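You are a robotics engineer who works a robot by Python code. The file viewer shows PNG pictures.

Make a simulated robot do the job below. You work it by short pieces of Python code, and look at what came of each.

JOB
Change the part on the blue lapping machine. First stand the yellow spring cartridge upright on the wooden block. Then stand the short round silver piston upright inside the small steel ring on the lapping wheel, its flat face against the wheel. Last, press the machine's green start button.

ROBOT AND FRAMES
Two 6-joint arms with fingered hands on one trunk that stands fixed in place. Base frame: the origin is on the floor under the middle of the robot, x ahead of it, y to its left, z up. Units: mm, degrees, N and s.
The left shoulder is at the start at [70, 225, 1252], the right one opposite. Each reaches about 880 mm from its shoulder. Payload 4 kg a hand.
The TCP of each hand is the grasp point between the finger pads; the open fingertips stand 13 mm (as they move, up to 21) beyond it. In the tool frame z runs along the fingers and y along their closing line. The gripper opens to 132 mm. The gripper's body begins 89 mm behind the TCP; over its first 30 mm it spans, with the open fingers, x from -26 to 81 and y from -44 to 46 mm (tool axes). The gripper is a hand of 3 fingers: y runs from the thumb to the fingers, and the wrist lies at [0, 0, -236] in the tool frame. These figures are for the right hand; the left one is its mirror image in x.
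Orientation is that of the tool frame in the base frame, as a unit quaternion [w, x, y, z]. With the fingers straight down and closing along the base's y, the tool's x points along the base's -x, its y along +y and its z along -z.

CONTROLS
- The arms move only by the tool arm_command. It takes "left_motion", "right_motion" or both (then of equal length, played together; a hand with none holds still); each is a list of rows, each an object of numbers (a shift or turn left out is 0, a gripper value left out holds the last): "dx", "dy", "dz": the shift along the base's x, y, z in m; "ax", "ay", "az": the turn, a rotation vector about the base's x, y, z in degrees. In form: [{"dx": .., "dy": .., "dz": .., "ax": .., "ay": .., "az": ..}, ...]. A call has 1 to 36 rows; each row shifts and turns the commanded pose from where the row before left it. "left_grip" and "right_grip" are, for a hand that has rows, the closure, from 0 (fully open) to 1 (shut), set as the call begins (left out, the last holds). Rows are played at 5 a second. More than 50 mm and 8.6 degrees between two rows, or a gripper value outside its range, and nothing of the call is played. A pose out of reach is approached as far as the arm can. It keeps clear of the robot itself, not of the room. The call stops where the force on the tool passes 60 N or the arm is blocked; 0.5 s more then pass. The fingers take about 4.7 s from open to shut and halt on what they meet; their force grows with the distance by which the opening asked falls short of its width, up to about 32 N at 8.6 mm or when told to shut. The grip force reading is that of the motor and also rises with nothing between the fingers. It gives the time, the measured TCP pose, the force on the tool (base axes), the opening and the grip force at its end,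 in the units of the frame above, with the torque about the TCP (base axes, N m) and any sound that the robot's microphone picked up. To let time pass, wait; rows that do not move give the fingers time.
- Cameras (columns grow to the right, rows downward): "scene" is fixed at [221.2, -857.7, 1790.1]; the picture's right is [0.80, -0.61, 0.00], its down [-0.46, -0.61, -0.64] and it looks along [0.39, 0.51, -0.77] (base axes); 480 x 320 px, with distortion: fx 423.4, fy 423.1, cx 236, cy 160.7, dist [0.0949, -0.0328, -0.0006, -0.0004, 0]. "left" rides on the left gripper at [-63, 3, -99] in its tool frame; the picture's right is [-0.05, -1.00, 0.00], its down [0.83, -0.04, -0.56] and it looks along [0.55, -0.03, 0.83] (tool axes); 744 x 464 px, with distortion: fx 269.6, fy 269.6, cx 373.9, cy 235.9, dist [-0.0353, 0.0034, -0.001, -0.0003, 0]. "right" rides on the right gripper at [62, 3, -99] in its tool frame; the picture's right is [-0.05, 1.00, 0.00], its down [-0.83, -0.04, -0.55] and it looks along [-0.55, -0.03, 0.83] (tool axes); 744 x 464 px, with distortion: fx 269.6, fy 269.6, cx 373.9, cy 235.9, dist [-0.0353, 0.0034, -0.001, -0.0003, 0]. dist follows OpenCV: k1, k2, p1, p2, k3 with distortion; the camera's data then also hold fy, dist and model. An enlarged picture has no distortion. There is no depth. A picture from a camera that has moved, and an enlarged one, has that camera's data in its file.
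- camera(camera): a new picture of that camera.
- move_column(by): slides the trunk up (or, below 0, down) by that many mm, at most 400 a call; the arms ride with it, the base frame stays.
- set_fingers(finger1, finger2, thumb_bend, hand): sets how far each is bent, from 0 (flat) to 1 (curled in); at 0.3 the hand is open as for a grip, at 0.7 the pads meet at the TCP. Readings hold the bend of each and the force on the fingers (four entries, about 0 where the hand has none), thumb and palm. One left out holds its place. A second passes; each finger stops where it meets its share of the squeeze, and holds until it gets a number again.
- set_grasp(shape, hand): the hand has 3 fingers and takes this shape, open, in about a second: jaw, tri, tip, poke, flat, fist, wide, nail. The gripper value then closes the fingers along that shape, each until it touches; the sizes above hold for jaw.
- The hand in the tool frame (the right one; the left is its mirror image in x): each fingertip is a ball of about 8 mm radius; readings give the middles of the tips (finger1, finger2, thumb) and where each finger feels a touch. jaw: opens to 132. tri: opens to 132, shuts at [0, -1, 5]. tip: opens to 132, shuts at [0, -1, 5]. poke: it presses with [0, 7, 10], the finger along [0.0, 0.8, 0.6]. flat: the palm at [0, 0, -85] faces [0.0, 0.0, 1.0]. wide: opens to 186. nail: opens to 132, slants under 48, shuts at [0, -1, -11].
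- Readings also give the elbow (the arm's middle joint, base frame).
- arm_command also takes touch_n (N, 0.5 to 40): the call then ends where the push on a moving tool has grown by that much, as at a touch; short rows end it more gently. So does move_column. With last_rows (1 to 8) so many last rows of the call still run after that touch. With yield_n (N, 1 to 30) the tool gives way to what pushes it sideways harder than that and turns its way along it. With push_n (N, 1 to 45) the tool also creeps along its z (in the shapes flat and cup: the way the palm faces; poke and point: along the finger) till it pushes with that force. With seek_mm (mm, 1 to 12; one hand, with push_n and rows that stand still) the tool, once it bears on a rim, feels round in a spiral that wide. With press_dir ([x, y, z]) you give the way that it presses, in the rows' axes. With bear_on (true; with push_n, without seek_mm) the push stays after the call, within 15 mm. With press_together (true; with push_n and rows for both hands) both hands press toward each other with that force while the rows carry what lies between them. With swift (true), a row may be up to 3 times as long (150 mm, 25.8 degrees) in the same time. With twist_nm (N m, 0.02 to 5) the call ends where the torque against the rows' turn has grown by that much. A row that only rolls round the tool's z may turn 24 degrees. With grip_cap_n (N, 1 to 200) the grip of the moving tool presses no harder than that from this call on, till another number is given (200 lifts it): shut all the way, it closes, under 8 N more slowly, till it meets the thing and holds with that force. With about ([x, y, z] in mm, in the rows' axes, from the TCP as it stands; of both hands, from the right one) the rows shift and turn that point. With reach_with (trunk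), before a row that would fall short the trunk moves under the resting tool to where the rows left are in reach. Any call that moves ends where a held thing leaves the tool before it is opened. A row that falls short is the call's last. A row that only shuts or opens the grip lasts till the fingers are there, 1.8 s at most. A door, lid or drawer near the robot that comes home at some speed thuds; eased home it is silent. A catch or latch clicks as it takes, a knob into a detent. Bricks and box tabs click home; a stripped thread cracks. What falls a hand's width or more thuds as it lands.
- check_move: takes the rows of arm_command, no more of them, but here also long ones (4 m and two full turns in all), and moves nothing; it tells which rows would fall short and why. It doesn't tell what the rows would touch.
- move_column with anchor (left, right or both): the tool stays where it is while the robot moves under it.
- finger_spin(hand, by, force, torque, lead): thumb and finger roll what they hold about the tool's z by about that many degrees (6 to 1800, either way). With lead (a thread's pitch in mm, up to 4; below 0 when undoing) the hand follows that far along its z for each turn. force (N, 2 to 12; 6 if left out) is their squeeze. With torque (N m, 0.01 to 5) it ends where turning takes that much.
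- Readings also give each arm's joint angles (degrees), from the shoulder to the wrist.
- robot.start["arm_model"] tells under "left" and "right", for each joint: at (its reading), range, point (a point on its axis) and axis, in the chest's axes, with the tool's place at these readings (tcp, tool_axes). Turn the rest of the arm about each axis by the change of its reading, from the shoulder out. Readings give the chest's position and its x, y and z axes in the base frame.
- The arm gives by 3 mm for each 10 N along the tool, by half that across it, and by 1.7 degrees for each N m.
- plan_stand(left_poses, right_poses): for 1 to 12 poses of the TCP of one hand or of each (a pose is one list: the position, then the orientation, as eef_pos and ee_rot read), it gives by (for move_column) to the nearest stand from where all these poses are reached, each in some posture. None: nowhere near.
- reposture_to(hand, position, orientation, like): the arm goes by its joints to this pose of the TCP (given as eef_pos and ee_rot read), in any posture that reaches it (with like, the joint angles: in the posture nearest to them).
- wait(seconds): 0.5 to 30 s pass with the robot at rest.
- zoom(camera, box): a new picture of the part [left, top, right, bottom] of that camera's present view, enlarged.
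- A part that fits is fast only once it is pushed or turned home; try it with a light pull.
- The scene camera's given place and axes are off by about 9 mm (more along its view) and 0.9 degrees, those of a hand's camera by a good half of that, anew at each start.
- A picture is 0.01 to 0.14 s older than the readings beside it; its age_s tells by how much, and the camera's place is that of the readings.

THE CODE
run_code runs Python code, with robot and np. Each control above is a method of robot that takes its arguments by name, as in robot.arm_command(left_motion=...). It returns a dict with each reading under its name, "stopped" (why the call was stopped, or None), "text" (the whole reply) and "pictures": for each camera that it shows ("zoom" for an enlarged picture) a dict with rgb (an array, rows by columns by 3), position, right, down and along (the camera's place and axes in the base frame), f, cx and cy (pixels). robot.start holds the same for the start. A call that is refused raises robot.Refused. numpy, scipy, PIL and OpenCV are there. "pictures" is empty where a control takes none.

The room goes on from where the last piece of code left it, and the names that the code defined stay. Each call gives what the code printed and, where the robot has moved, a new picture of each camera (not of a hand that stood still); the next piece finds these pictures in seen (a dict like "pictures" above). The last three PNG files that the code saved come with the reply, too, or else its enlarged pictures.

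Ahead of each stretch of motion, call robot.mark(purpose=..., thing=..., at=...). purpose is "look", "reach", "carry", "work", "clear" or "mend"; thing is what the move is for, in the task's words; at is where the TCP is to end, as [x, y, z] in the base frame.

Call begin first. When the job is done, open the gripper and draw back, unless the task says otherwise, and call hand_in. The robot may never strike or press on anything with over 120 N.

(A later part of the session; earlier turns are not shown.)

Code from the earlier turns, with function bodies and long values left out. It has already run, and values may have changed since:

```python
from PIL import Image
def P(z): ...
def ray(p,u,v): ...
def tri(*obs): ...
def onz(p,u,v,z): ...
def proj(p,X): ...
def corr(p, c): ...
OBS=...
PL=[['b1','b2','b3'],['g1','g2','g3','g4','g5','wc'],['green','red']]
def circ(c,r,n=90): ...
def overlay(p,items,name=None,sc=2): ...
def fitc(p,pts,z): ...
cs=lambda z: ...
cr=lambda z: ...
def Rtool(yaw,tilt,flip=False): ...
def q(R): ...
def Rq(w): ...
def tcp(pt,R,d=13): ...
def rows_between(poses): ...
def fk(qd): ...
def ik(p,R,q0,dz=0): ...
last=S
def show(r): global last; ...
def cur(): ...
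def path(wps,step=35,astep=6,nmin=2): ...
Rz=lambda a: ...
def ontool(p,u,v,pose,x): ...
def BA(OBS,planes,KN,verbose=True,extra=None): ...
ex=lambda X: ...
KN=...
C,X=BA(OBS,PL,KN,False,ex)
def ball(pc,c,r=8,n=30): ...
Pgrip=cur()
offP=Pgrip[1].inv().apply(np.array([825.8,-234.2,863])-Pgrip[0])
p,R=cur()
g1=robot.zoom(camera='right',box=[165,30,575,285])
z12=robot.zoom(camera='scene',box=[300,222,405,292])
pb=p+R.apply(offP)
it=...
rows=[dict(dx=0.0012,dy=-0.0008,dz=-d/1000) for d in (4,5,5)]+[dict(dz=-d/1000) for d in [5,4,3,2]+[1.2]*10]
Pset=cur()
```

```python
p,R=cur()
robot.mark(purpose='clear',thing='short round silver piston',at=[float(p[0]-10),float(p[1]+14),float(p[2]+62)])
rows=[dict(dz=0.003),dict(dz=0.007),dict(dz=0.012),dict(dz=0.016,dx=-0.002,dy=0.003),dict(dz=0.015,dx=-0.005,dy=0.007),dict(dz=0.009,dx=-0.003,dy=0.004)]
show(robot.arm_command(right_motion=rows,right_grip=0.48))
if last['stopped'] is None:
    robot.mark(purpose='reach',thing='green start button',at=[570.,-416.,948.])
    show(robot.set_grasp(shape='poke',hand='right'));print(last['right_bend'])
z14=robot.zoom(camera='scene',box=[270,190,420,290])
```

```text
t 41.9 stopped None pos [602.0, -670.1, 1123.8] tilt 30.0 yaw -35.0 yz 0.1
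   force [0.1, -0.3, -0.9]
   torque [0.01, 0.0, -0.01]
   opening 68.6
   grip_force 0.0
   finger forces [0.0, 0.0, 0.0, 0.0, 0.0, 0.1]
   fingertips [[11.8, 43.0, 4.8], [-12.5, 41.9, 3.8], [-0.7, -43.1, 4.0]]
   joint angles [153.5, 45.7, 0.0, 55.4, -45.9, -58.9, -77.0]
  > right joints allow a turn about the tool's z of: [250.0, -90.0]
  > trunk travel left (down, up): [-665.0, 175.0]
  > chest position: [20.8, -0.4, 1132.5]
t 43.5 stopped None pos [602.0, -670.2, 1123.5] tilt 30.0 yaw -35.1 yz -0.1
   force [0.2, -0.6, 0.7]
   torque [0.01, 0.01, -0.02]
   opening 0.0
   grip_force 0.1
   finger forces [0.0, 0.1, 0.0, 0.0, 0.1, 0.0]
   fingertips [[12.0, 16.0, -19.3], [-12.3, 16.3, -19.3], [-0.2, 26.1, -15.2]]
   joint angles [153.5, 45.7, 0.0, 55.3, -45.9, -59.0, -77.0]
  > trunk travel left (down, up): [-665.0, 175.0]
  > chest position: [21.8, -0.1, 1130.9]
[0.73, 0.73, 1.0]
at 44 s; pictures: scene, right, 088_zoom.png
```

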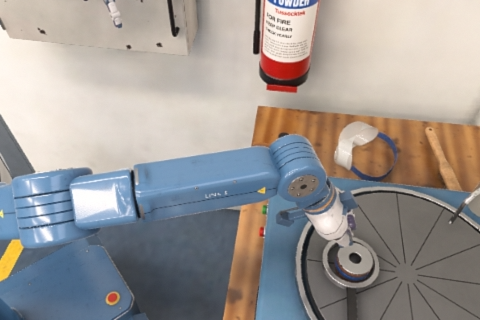

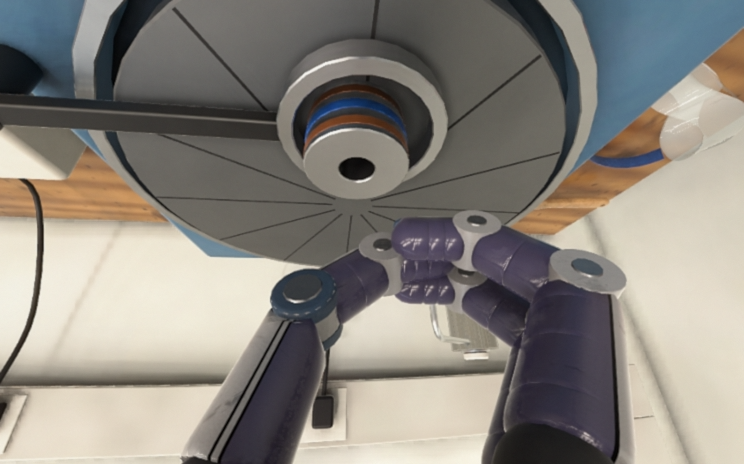

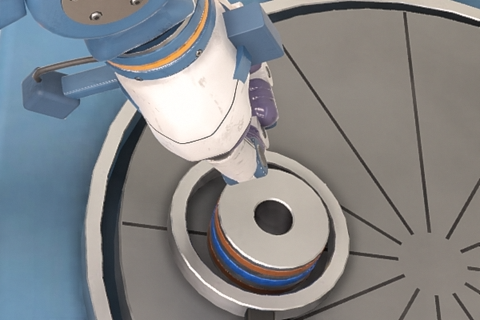

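```python
print(last['text'])
r=robot.camera(camera='right');print(r['text'])
h1=robot.zoom(camera='right',box=[250,170,570,370])
print(robot.check_move(right_motion=[dict(dx=0)])['text'])
p,R=cur();print(p+R.apply(last['right_fingertips']))
```

```text
time_s: 43.5
left_eef_pos: [532.3, 109.4, 1215.5]
left_ee_rot: [-0.001, -0.003, 1.0, 0.0]
left_force: [-0.3, 0.1, -0.2]
left_torque: [0.02, -0.03, -0.01]
left_opening: 131.9
left_grip_force: 0.0
left_shape: jaw
left_bend: [0.3, 0.3, 0.3]
left_finger forces: [0.1, 0.0, 0.0, 0.1, 0.0, 0.0]
left_fingertips: [[-11.2, 74.5, 5.0], [11.5, 74.1, 3.9], [-0.2, -74.6, 4.8]]
left_joint angles: [162.8, -14.5, 0.0, 70.1, 13.8, -91.1, 95.3]
left_elbow: [192.7, 144.2, 1420.4]
right_eef_pos: [602.0, -670.2, 1123.5]
right_ee_rot: [0.246, 0.291, 0.921, -0.079]
right_force: [0.2, -0.6, 0.7]
right_torque: [0.01, 0.01, -0.02]
right_opening: 0.0
right_grip_force: 0.1
right_shape: poke
right_bend: [0.73, 0.73, 1.0]
right_finger forces: [0.0, 0.1, 0.0, 0.0, 0.1, 0.0]
right_fingertips: [[12.0, 16.0, -19.3], [-12.3, 16.3, -19.3], [-0.2, 26.1, -15.2]]
right_joint angles: [153.5, 45.7, 0.0, 55.3, -45.9, -59.0, -77.0]
right_elbow: [194.6, -456.5, 1321.5]
trunk travel left (down, up): [-665.0, 175.0]
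chest position: [21.8, -0.1, 1130.9]
chest axes: [[0.9998, 0.0, -0.0191], [0.0, 1.0, 0.0], [0.0191, 0.0, 0.9998]]
taken
every row is in reach
right fingertips at the last pose, as now bent (base frame): [[595.0, -647.0, 1135.0], [612.0, -659.0, 1148.0], [611.0, -646.0, 1138.0]]
[[ 594.8 -645.6 1134.2]
 [ 612.2 -657.4 1146.3]
 [ 611.  -644.6 1136.7]]
at 44 s; pictures: scene, 091_zoom.png
```

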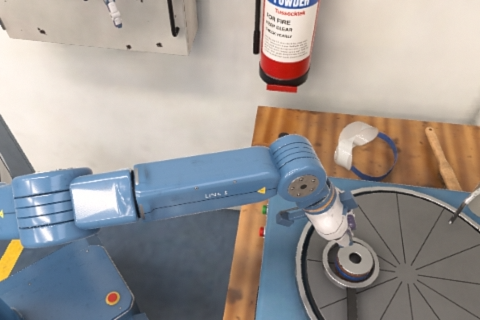

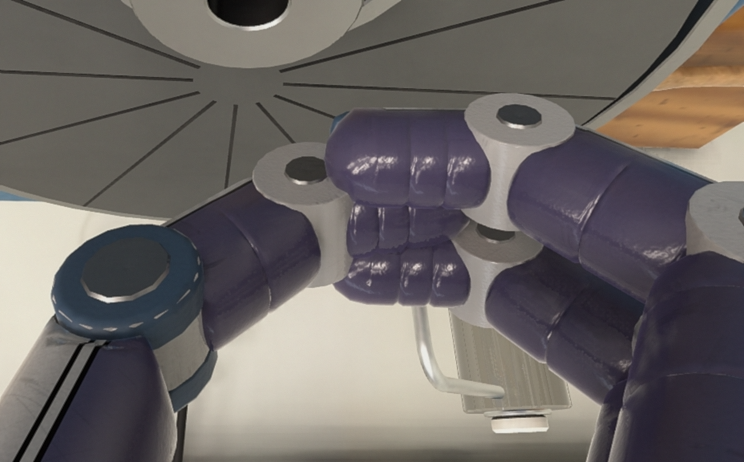

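```python
ps=cur();H=cr(h1)
print('thumb distal joint',[ontool(H,306,170,ps,x) for x in (9,11)],'edge',ontool(H,253,178,ps,9),ontool(H,300,142,ps,9))
print('thumb mid joint',[ontool(H,125,268,ps,x) for x in (11,13)])
print('f1 tip',ontool(H,372,157,ps,12),'f1 distal',ontool(H,519,116,ps,22),'edge',ontool(H,515,93,ps,21),'mid',ontool(corr(seen['right'],C['r']),587,267,ps,23))
print('thumb tip px',proj(H,ps[0]+ps[1].apply([-0.2,26.1,-15.2])),'press pt px',proj(H,ps[0]+ps[1].apply([0,7,10])))
z15=robot.zoom(camera='scene',box=[310,205,385,255])
it=[(ball(cs(z15),c),(255,255,0)) for c in ps[0]+ps[1].apply(last['right_fingertips'])]+[(ball(cs(z15),ps[0]+ps[1].apply([0,7,10]),1),(255,0,0))]
overlay(cs(z15),it,'a.png',2)
```

```text
thumb distal joint [array([  9. ,   4.6, -18.7]), array([ 11. ,   4.6, -21.4])] edge [  9.   -4.2 -20.2] [ 9.   3.9 -9.9]
thumb mid joint [array([ 11. , -20.6, -42. ]), array([ 13. , -19.8, -44.1])]
f1 tip [ 12.   15.4 -20.1] f1 distal [ 22.   35.7 -25.9] edge [ 21.   38.1 -17.4] mid [ 23.   54.6 -52.1]
thumb tip px [[425.9 194.4]] press pt px [[313.4 125.8]]
at 44 s; pictures: a.png
```

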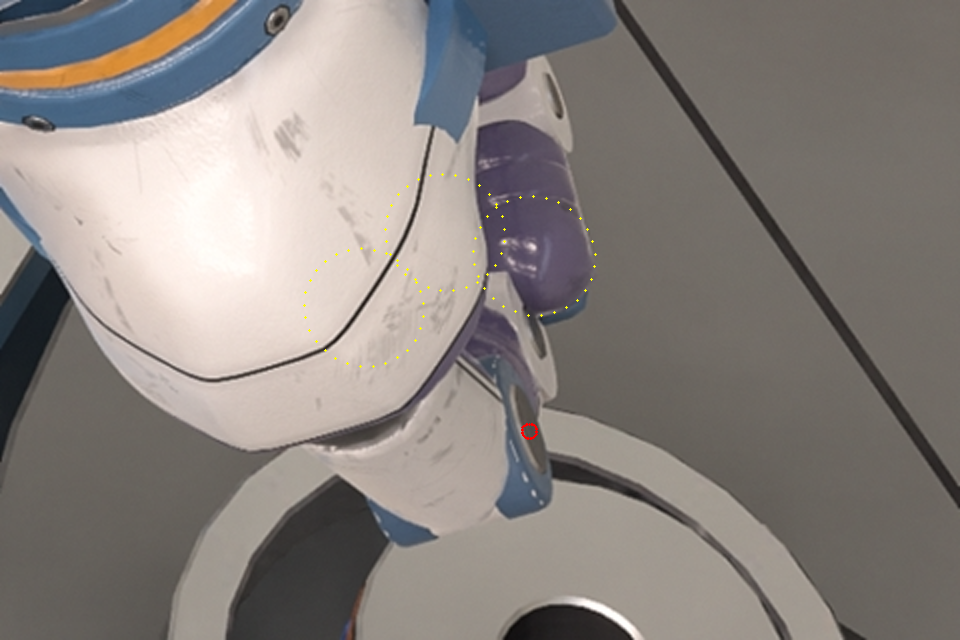

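```python
dP=np.array([0.709,-0.705,0]);Rk=Rtool(-60,68)
btn=X['green'].copy()
K0=btn-dP*(8+32)-Rk.apply([0,0,5]);print(btn,K0)
print(ik(K0,Rk,last['right_joint angles'],-120))
rows=path([(np.array([570,-530,1105]),Rtool(-46,44)),(np.array([553,-428,1025]),Rtool(-56,60)),(K0,Rk)],step=32)
ck=robot.check_move(right_motion=rows+[dict(dx=0.03,dy=-0.03)])['text'];print(len(rows),ck)
if ck.startswith('every row'):
    robot.mark(purpose='reach',thing='green start button',at=[float(v) for v in K0])
    show(robot.arm_command(right_motion=rows,right_grip=0.0,grip_cap_n=200));print(last['right_bend'])
```

```text
[ 598.6 -444.2  943.9] [ 568.  -412.   945.7]
(array([ 135.3,   -1.1,    0. ,  119.1, -112.6,  -60.6,   75.3]), np.float64(2.8340719002402655e-10), array([ 346.4, -219.5, 1332.8]))
14 every row is in reach
right fingertips at the last pose, as now bent (base frame): [[601.0, -416.0, 943.0], [605.0, -424.0, 966.0], [614.0, -419.0, 953.0]]
t 47.5 stopped None pos [568.2, -414.2, 947.2] tilt 68.3 yaw -59.7 yz 0.3
   force [-0.3, -1.4, 0.3]
   torque [-0.01, 0.03, -0.02]
   opening 0.0
   grip_force 0.1
   finger forces [0.0, 0.1, 0.0, 0.0, 0.1, 0.0]
   fingertips [[12.0, 18.2, -22.0], [-11.7, 18.8, -22.2], [-0.3, 27.3, -19.5]]
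   joint angles [134.8, -0.4, 0.0, 118.5, -113.7, -61.3, 75.4]
  > right joints allow a turn about the tool's z of: [100.0, -240.0]
  > trunk travel left (down, up): [-665.0, 175.0]
  > chest position: [21.8, -0.2, 1130.9]
[0.72, 0.72, 1.0]
at 48 s; pictures: scene, right
```

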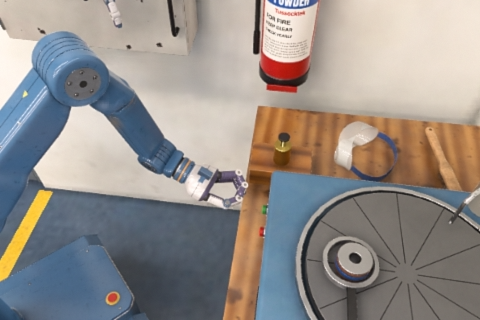

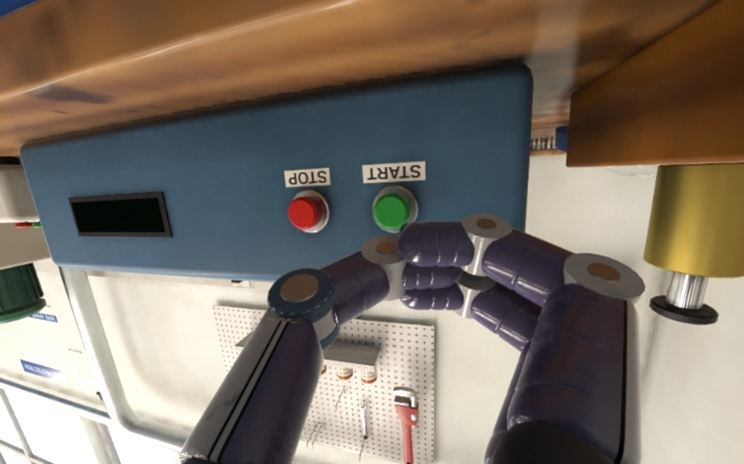

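```python
show(robot.set_fingers(thumb_bend=0.72,hand='right'));print(last['right_bend'],last['right_shape'])
k1=robot.zoom(camera='right',box=[260,150,500,300])
z16=robot.zoom(camera='scene',box=[190,160,310,240])
z17=robot.zoom(camera='scene',box=[300,222,405,292])
ps=cur();tips=ps[0]+ps[1].apply(last['right_fingertips']);print(tips)
print(proj(cr(k1),X['green']),proj(cr(k1),X['red']))
overlay(cr(k1),[(ball(cr(k1),c),(255,255,0)) for c in tips]+[(ball(cr(k1),X['green'],.3),(255,0,0))],'a.png')
overlay(cs(z16),[(ball(cs(z16),c),(255,255,0)) for c in tips]+[(ball(cs(z16),X['green'],.3),(255,0,0))],'b.png')
pb=Pset[0]+Pset[1].apply(offP)+[0.7,0.7,0];print(pb)
overlay(cs(z17),[(circ(pb+[0,0,z],r),(0,255,255)) for z,r in((37.5,31.3),(37.5,10.5))]+[(circ([613.3,-682,1048],r),(255,0,0)) for r in (43.1,51.8)],'c.png');
```

```text
t 48.9 stopped None pos [568.4, -414.1, 947.2] tilt 68.5 yaw -59.6 yz 0.3
   force [0.1, 0.5, -0.7]
   torque [0.01, 0.0, -0.02]
   opening 0.0
   grip_force 0.0
   finger forces [0.1, 0.0, 0.0, 0.0, 0.0, 0.0]
   fingertips [[11.5, 14.3, -23.0], [-11.8, 14.0, -22.6], [0.4, 22.3, -23.7]]
   joint angles [134.8, -0.4, 0.0, 118.5, -113.7, -61.3, 75.4]
  > right_mean force: [-0.1, 0.02, 0.08]
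  > trunk travel left (down, up): [-665.0, 175.0]
  > chest position: [21.9, -0.1, 1130.9]
[0.75, 0.75, 0.97] fingers
[[ 567.8 -384.8  945. ]
 [ 572.  -392.7  966.5]
 [ 576.4 -383.7  955.6]]
[[399.  203.8]] [[130.7 208.5]]
[ 611.3 -687.1 1033.1]
at 49 s; pictures: scene, a.png, b.png, c.png
```

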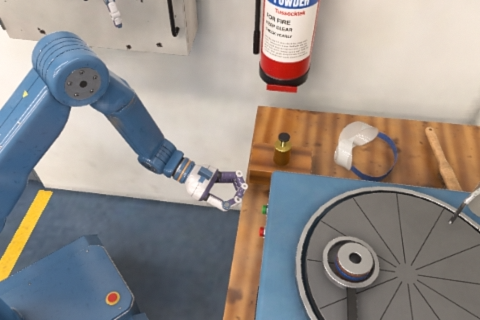

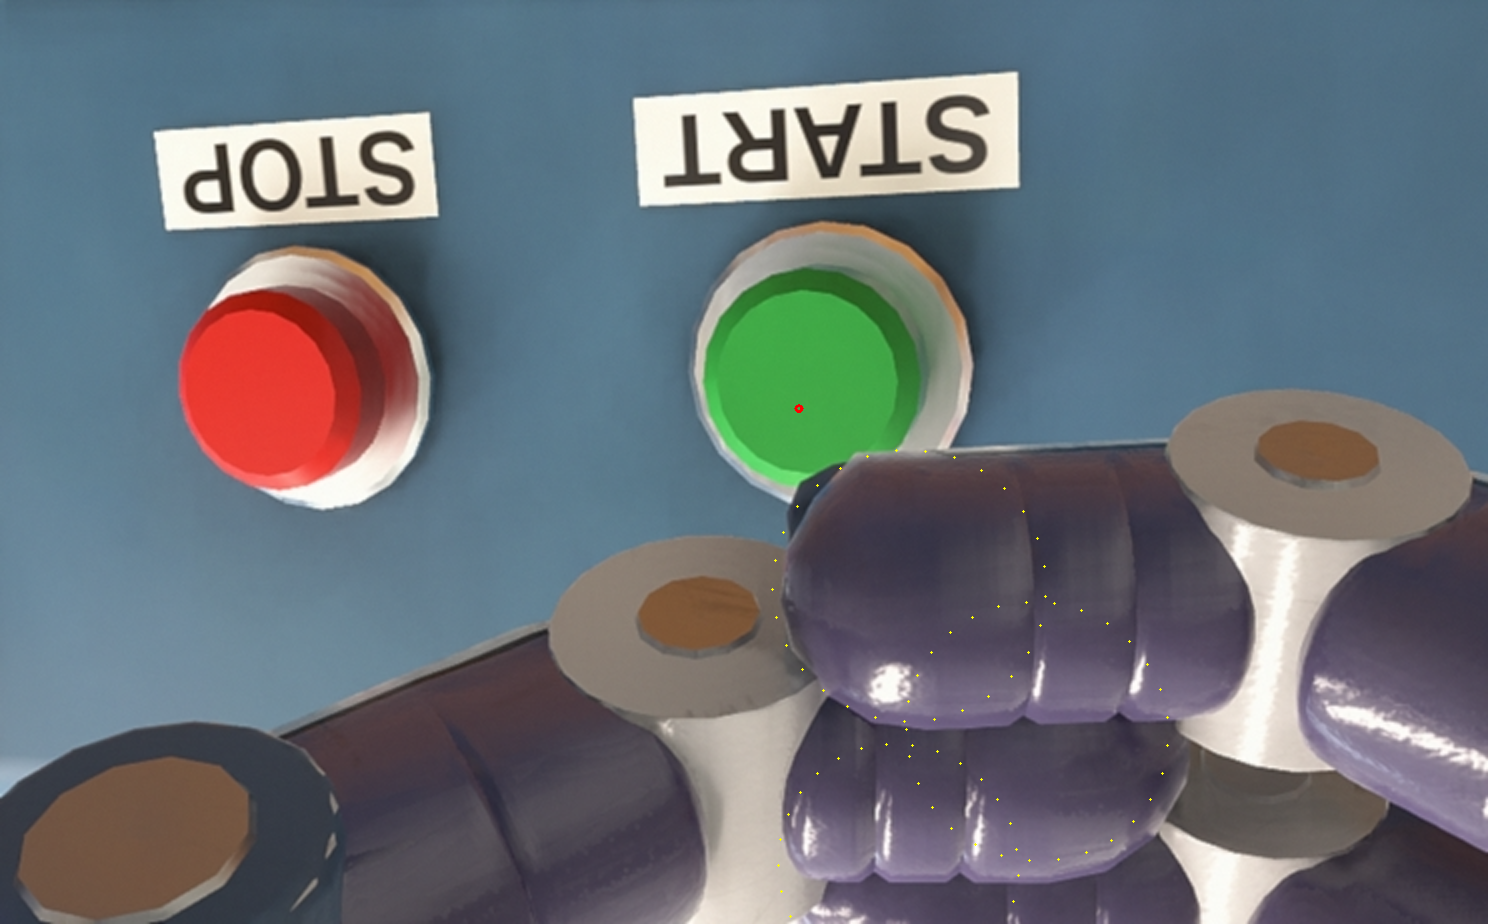

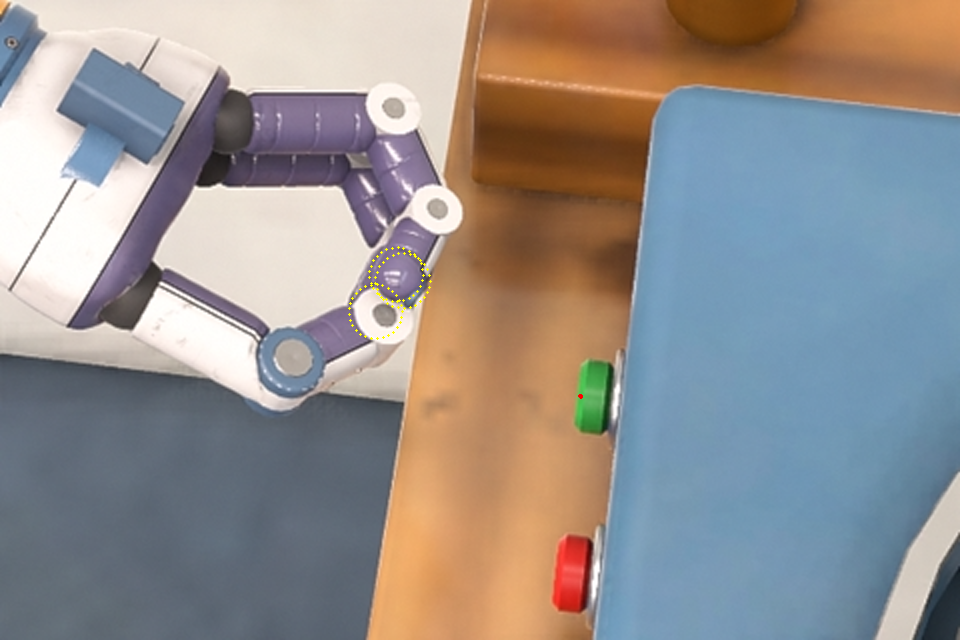

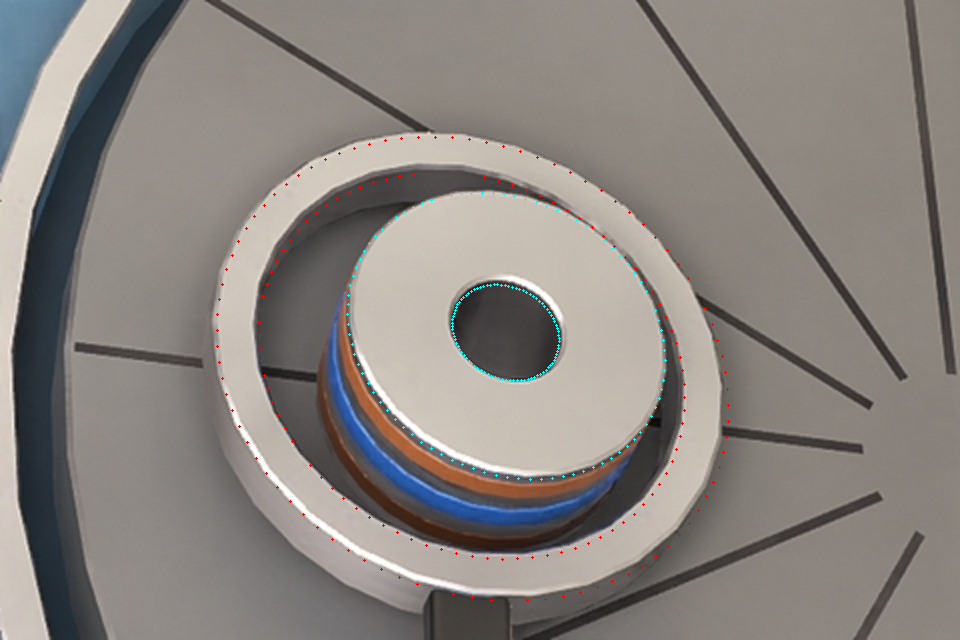

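```python
OBS['green'].append(('r',P(k1),401.5,190.5));OBS['red'].append(('r',P(k1),128.5,195))
C,X=BA(OBS,PL,KN,False,ex);print(X['green'],X['red'])
print('f1 distal',ontool(cr(k1),658,226,ps,21.5),'f2 distal',ontool(cs(z16),218.5,104,ps,-21.5),'f2 mid',ontool(cs(z16),197,53.5,ps,-22),'th distal',ontool(cs(z16),192.5,157,ps,-11),ontool(cr(k1),349,307,ps,11),'th mid',ontool(cs(z16),146.5,177,ps,-13))
print(ps[1].inv().apply(dP))
r=robot.check_move(right_motion=[dict(dx=0)]);print(r['text'])
```

```text
chi2 68.5 dof 87 last step 0.0
[ 599.5 -443.7  941.4] [ 557.2 -486.5  941.3]
f1 distal [ 21.5  35.7 -26.3] f2 distal [-21.5  35.3 -24.1] f2 mid [-22.   58.1 -49.3] th distal [-11.    1.2 -22.3] [ 11.    2.  -24.1] th mid [-13.  -27.1 -41. ]
[-0.4  0.3  0.9]
every row is in reach
right fingertips at the last pose, as now bent (base frame): [[567.0, -384.0, 945.0], [572.0, -392.0, 967.0], [577.0, -384.0, 956.0]]
at 49 s; pictures: scene
```

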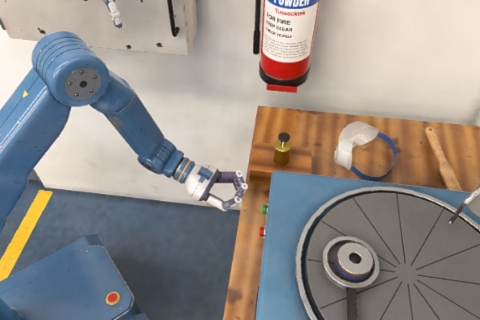

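```python
btn=X['green'].copy();p,R=cur()
Kc=btn-dP*9-R.apply([-15,34,-25]);print(Kc)
robot.mark(purpose='work',thing='green start button',at=[float(v) for v in Kc+dP*4])
show(robot.arm_command(right_motion=path([(Kc-dP*10,R)],step=18)))
p,R=cur();e=(Kc-p);e=e-dP*(e@dP);print('side error',e)
if last['stopped'] is None and np.linalg.norm(e)<4:
    rows=[]
    for i,d in enumerate([2.5,2.5,2.5]+[1.3]*11):
        v=(dP*d+(e/3 if i<3 else 0))/1000;rows.append(dict(dx=float(v[0]),dy=float(v[1]),dz=float(v[2])))
    show(robot.arm_command(right_motion=rows,touch_n=10))
    print('depth',(cur()[0]-Kc)@dP)
    z18=robot.zoom(camera='scene',box=[220,180,310,240])
    k2=robot.zoom(camera='right',box=[20,150,560,400])
```

```text
[ 572.8 -469.8  918.1]
t 50.4 stopped None pos [566.5, -462.0, 917.2] tilt 68.5 yaw -59.7 yz 0.3
   force [0.0, 0.1, 0.0]
   torque [-0.01, 0.04, 0.0]
   opening 0.0
   grip_force 0.0
   finger forces [0.0, 0.0, 0.1, 0.1, 0.0, 0.0]
   fingertips [[11.5, 14.3, -23.0], [-11.7, 13.5, -22.9], [-0.2, 22.3, -21.3]]
   joint angles [130.4, 13.5, 0.0, 116.7, -125.9, -67.6, 74.6]
  > right joints allow a turn about the tool's z of: [100.0, -240.0]
  > trunk travel left (down, up): [-665.0, 175.0]
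  > chest position: [21.9, -0.4, 1130.9]
side error [-0.7 -0.8  0.9]
t 53.9 stopped stopped in row 14 (right hand): the force on the tool changed by as much as was asked; the commanded pose now lies on the row's line, as far along as the tool got pos [577.7, -472.2, 919.6] tilt 68.7 yaw -59.0 yz 0.6
   force [-1.7, 2.5, -1.5]
   torque [-0.07, 0.02, 0.06]
   opening 0.0
   grip_force 1.3
   finger forces [0.1, 2.8, 0.1, 0.0, 0.0, 0.0]
   fingertips [[12.0, 13.6, -22.9], [-11.7, 13.5, -22.9], [-0.3, 21.2, -22.8]]
   joint angles [130.1, 15.6, 0.0, 114.6, -127.8, -67.3, 72.9]
  > right_touch: [-, [-14.6, 36.9, -15.4], -]
  > right joints allow a turn about the tool's z of: [100.0, -240.0]
  > trunk travel left (down, up): [-665.0, 175.0]
  > chest position: [21.5, 0.4, 1130.8]
  > heard: click
  > stopped in row 14 (right hand): the force on the tool changed by as much as was asked; the commanded pose now lies on the row's line, as far along as the tool got
depth 5.172613076785752
at 54 s; pictures: scene, right, 107_zoom.png, 108_zoom.png
```

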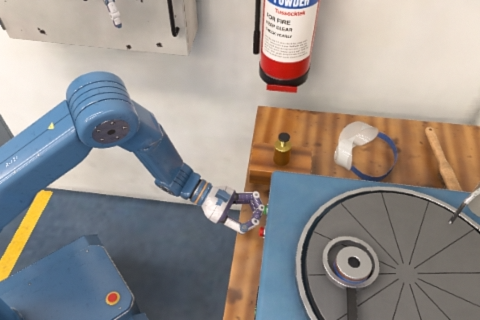

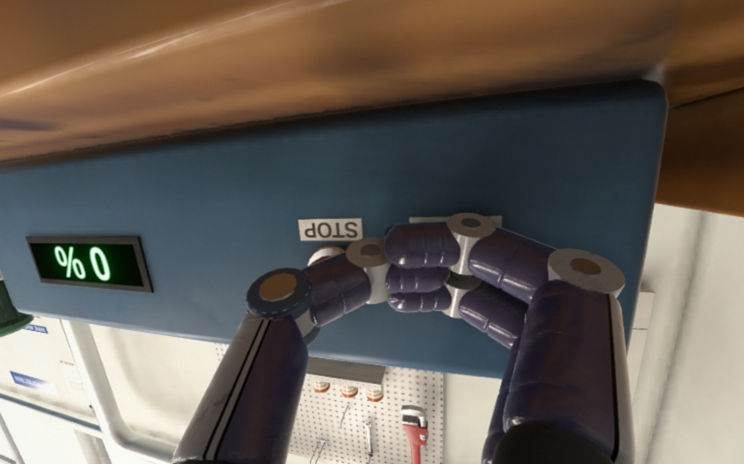

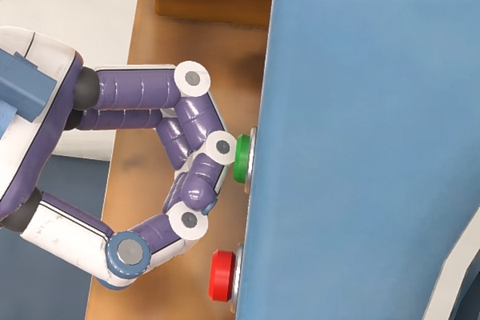

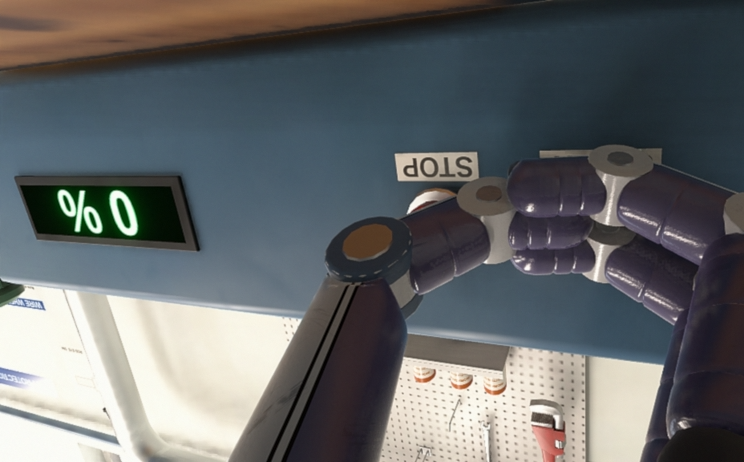

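```python
p,R=cur();E=p-dP*120+[0,0,60]
rows=path([(p-dP*35,R),(E,R)],step=30)
ck=robot.check_move(right_motion=rows)['text'];print(ck)
if ck.startswith('every row'):
    robot.mark(purpose='clear',thing='green start button',at=[float(v) for v in E])
    show(robot.arm_command(right_motion=rows))
    show(robot.set_grasp(shape='jaw',hand='right'))
z19=robot.zoom(camera='scene',box=[300,222,405,292])
z20=robot.zoom(camera='scene',box=[235,115,340,185])
```

```text
every row is in reach
right fingertips at the last pose, as now bent (base frame): [[490.0, -361.0, 977.0], [494.0, -369.0, 999.0], [499.0, -362.0, 988.0]]
t 59.6 stopped None pos [490.2, -391.2, 977.5] tilt 68.1 yaw -59.7 yz 0.3
   force [0.8, -0.1, 0.0]
   torque [0.0, 0.03, 0.02]
   opening 0.0
   grip_force 0.1
   finger forces [0.1, 0.0, 0.0, 0.0, 0.0, 0.0]
   fingertips [[12.0, 13.6, -22.9], [-11.7, 13.5, -22.9], [-0.3, 21.2, -22.8]]
   joint angles [146.0, -11.5, 0.0, 135.9, -110.8, -56.3, 85.5]
  > right joints allow a turn about the tool's z of: [90.0, -250.0]
  > trunk travel left (down, up): [-665.0, 175.0]
  > chest position: [21.7, -0.0, 1130.8]
t 60.5 stopped None pos [490.8, -390.8, 978.3] tilt 68.1 yaw -59.9 yz 0.4
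   force [-0.5, 0.5, -1.0]
   torque [0.02, 0.04, 0.0]
   opening 131.9
   grip_force 0.0
   finger forces [0.0, 0.0, 0.1, 0.0, 0.1, 0.0]
   fingertips [[11.7, 74.3, 4.7], [-11.0, 73.5, 5.1], [0.1, -73.1, 5.5]]
   joint angles [146.0, -11.4, 0.0, 135.7, -110.6, -56.3, 85.3]
  > trunk travel left (down, up): [-665.0, 175.0]
  > chest position: [21.8, -0.1, 1130.9]
at 61 s; pictures: scene, right, 113_zoom.png, 114_zoom.png
```

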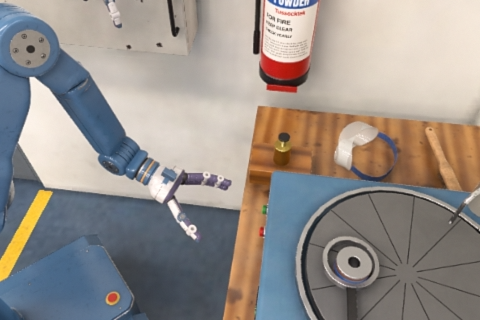

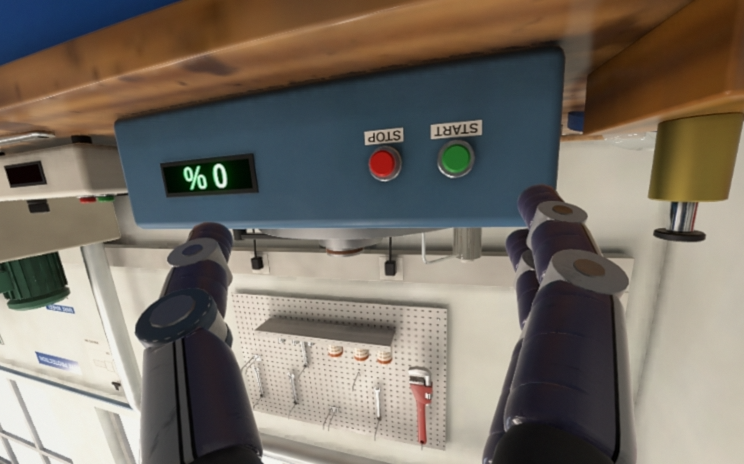

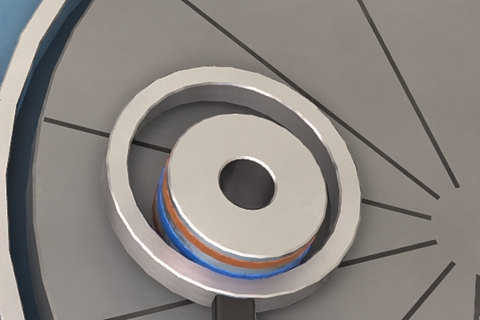

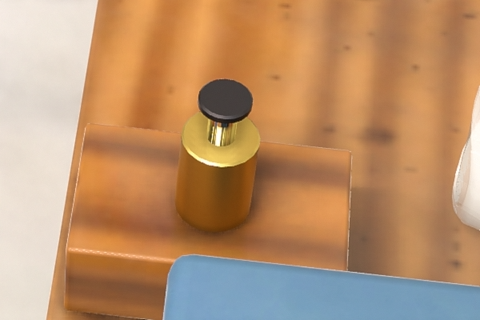

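```python
import time
ims=[]
for i in range(2):
    ims.append(P(robot.zoom(camera='scene',box=[290,200,470,320]))['rgb']);time.sleep(0.7)
r=robot.wait(seconds=2);print(r['time_s'],[l for l in r['text'].split('\n') if 'heard' in l])
ims.append(P(robot.zoom(camera='scene',box=[290,200,470,320]))['rgb'])
Image.fromarray(np.hstack(ims)).save('a.png')
Image.fromarray(P(robot.zoom(camera='right',box=[140,80,500,305]))['rgb'][::-1,::-1]).save('b.png')
```

```text
67.9 []
at 68 s; pictures: scene, a.png, b.png
```

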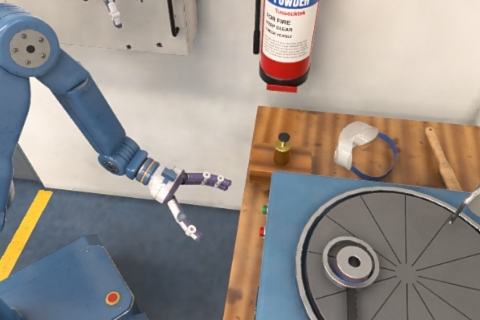

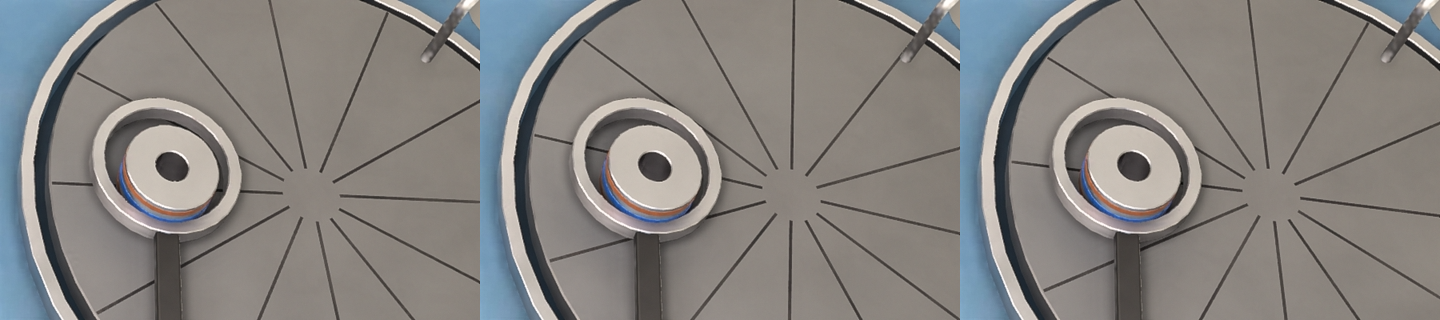

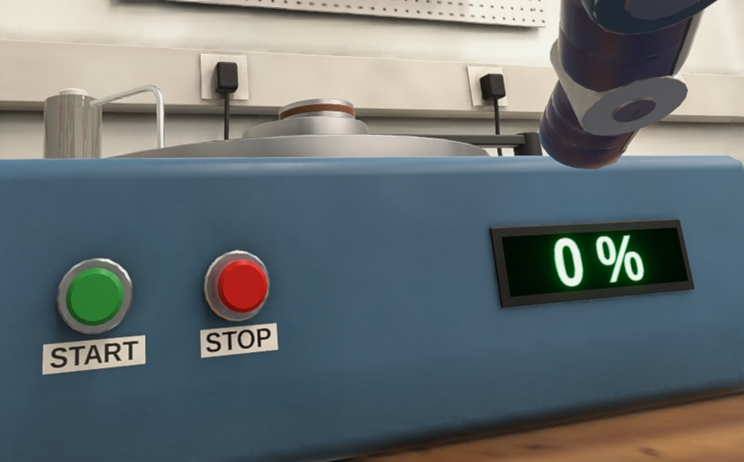

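Request:
hand_in()

```text
Handed in.
```

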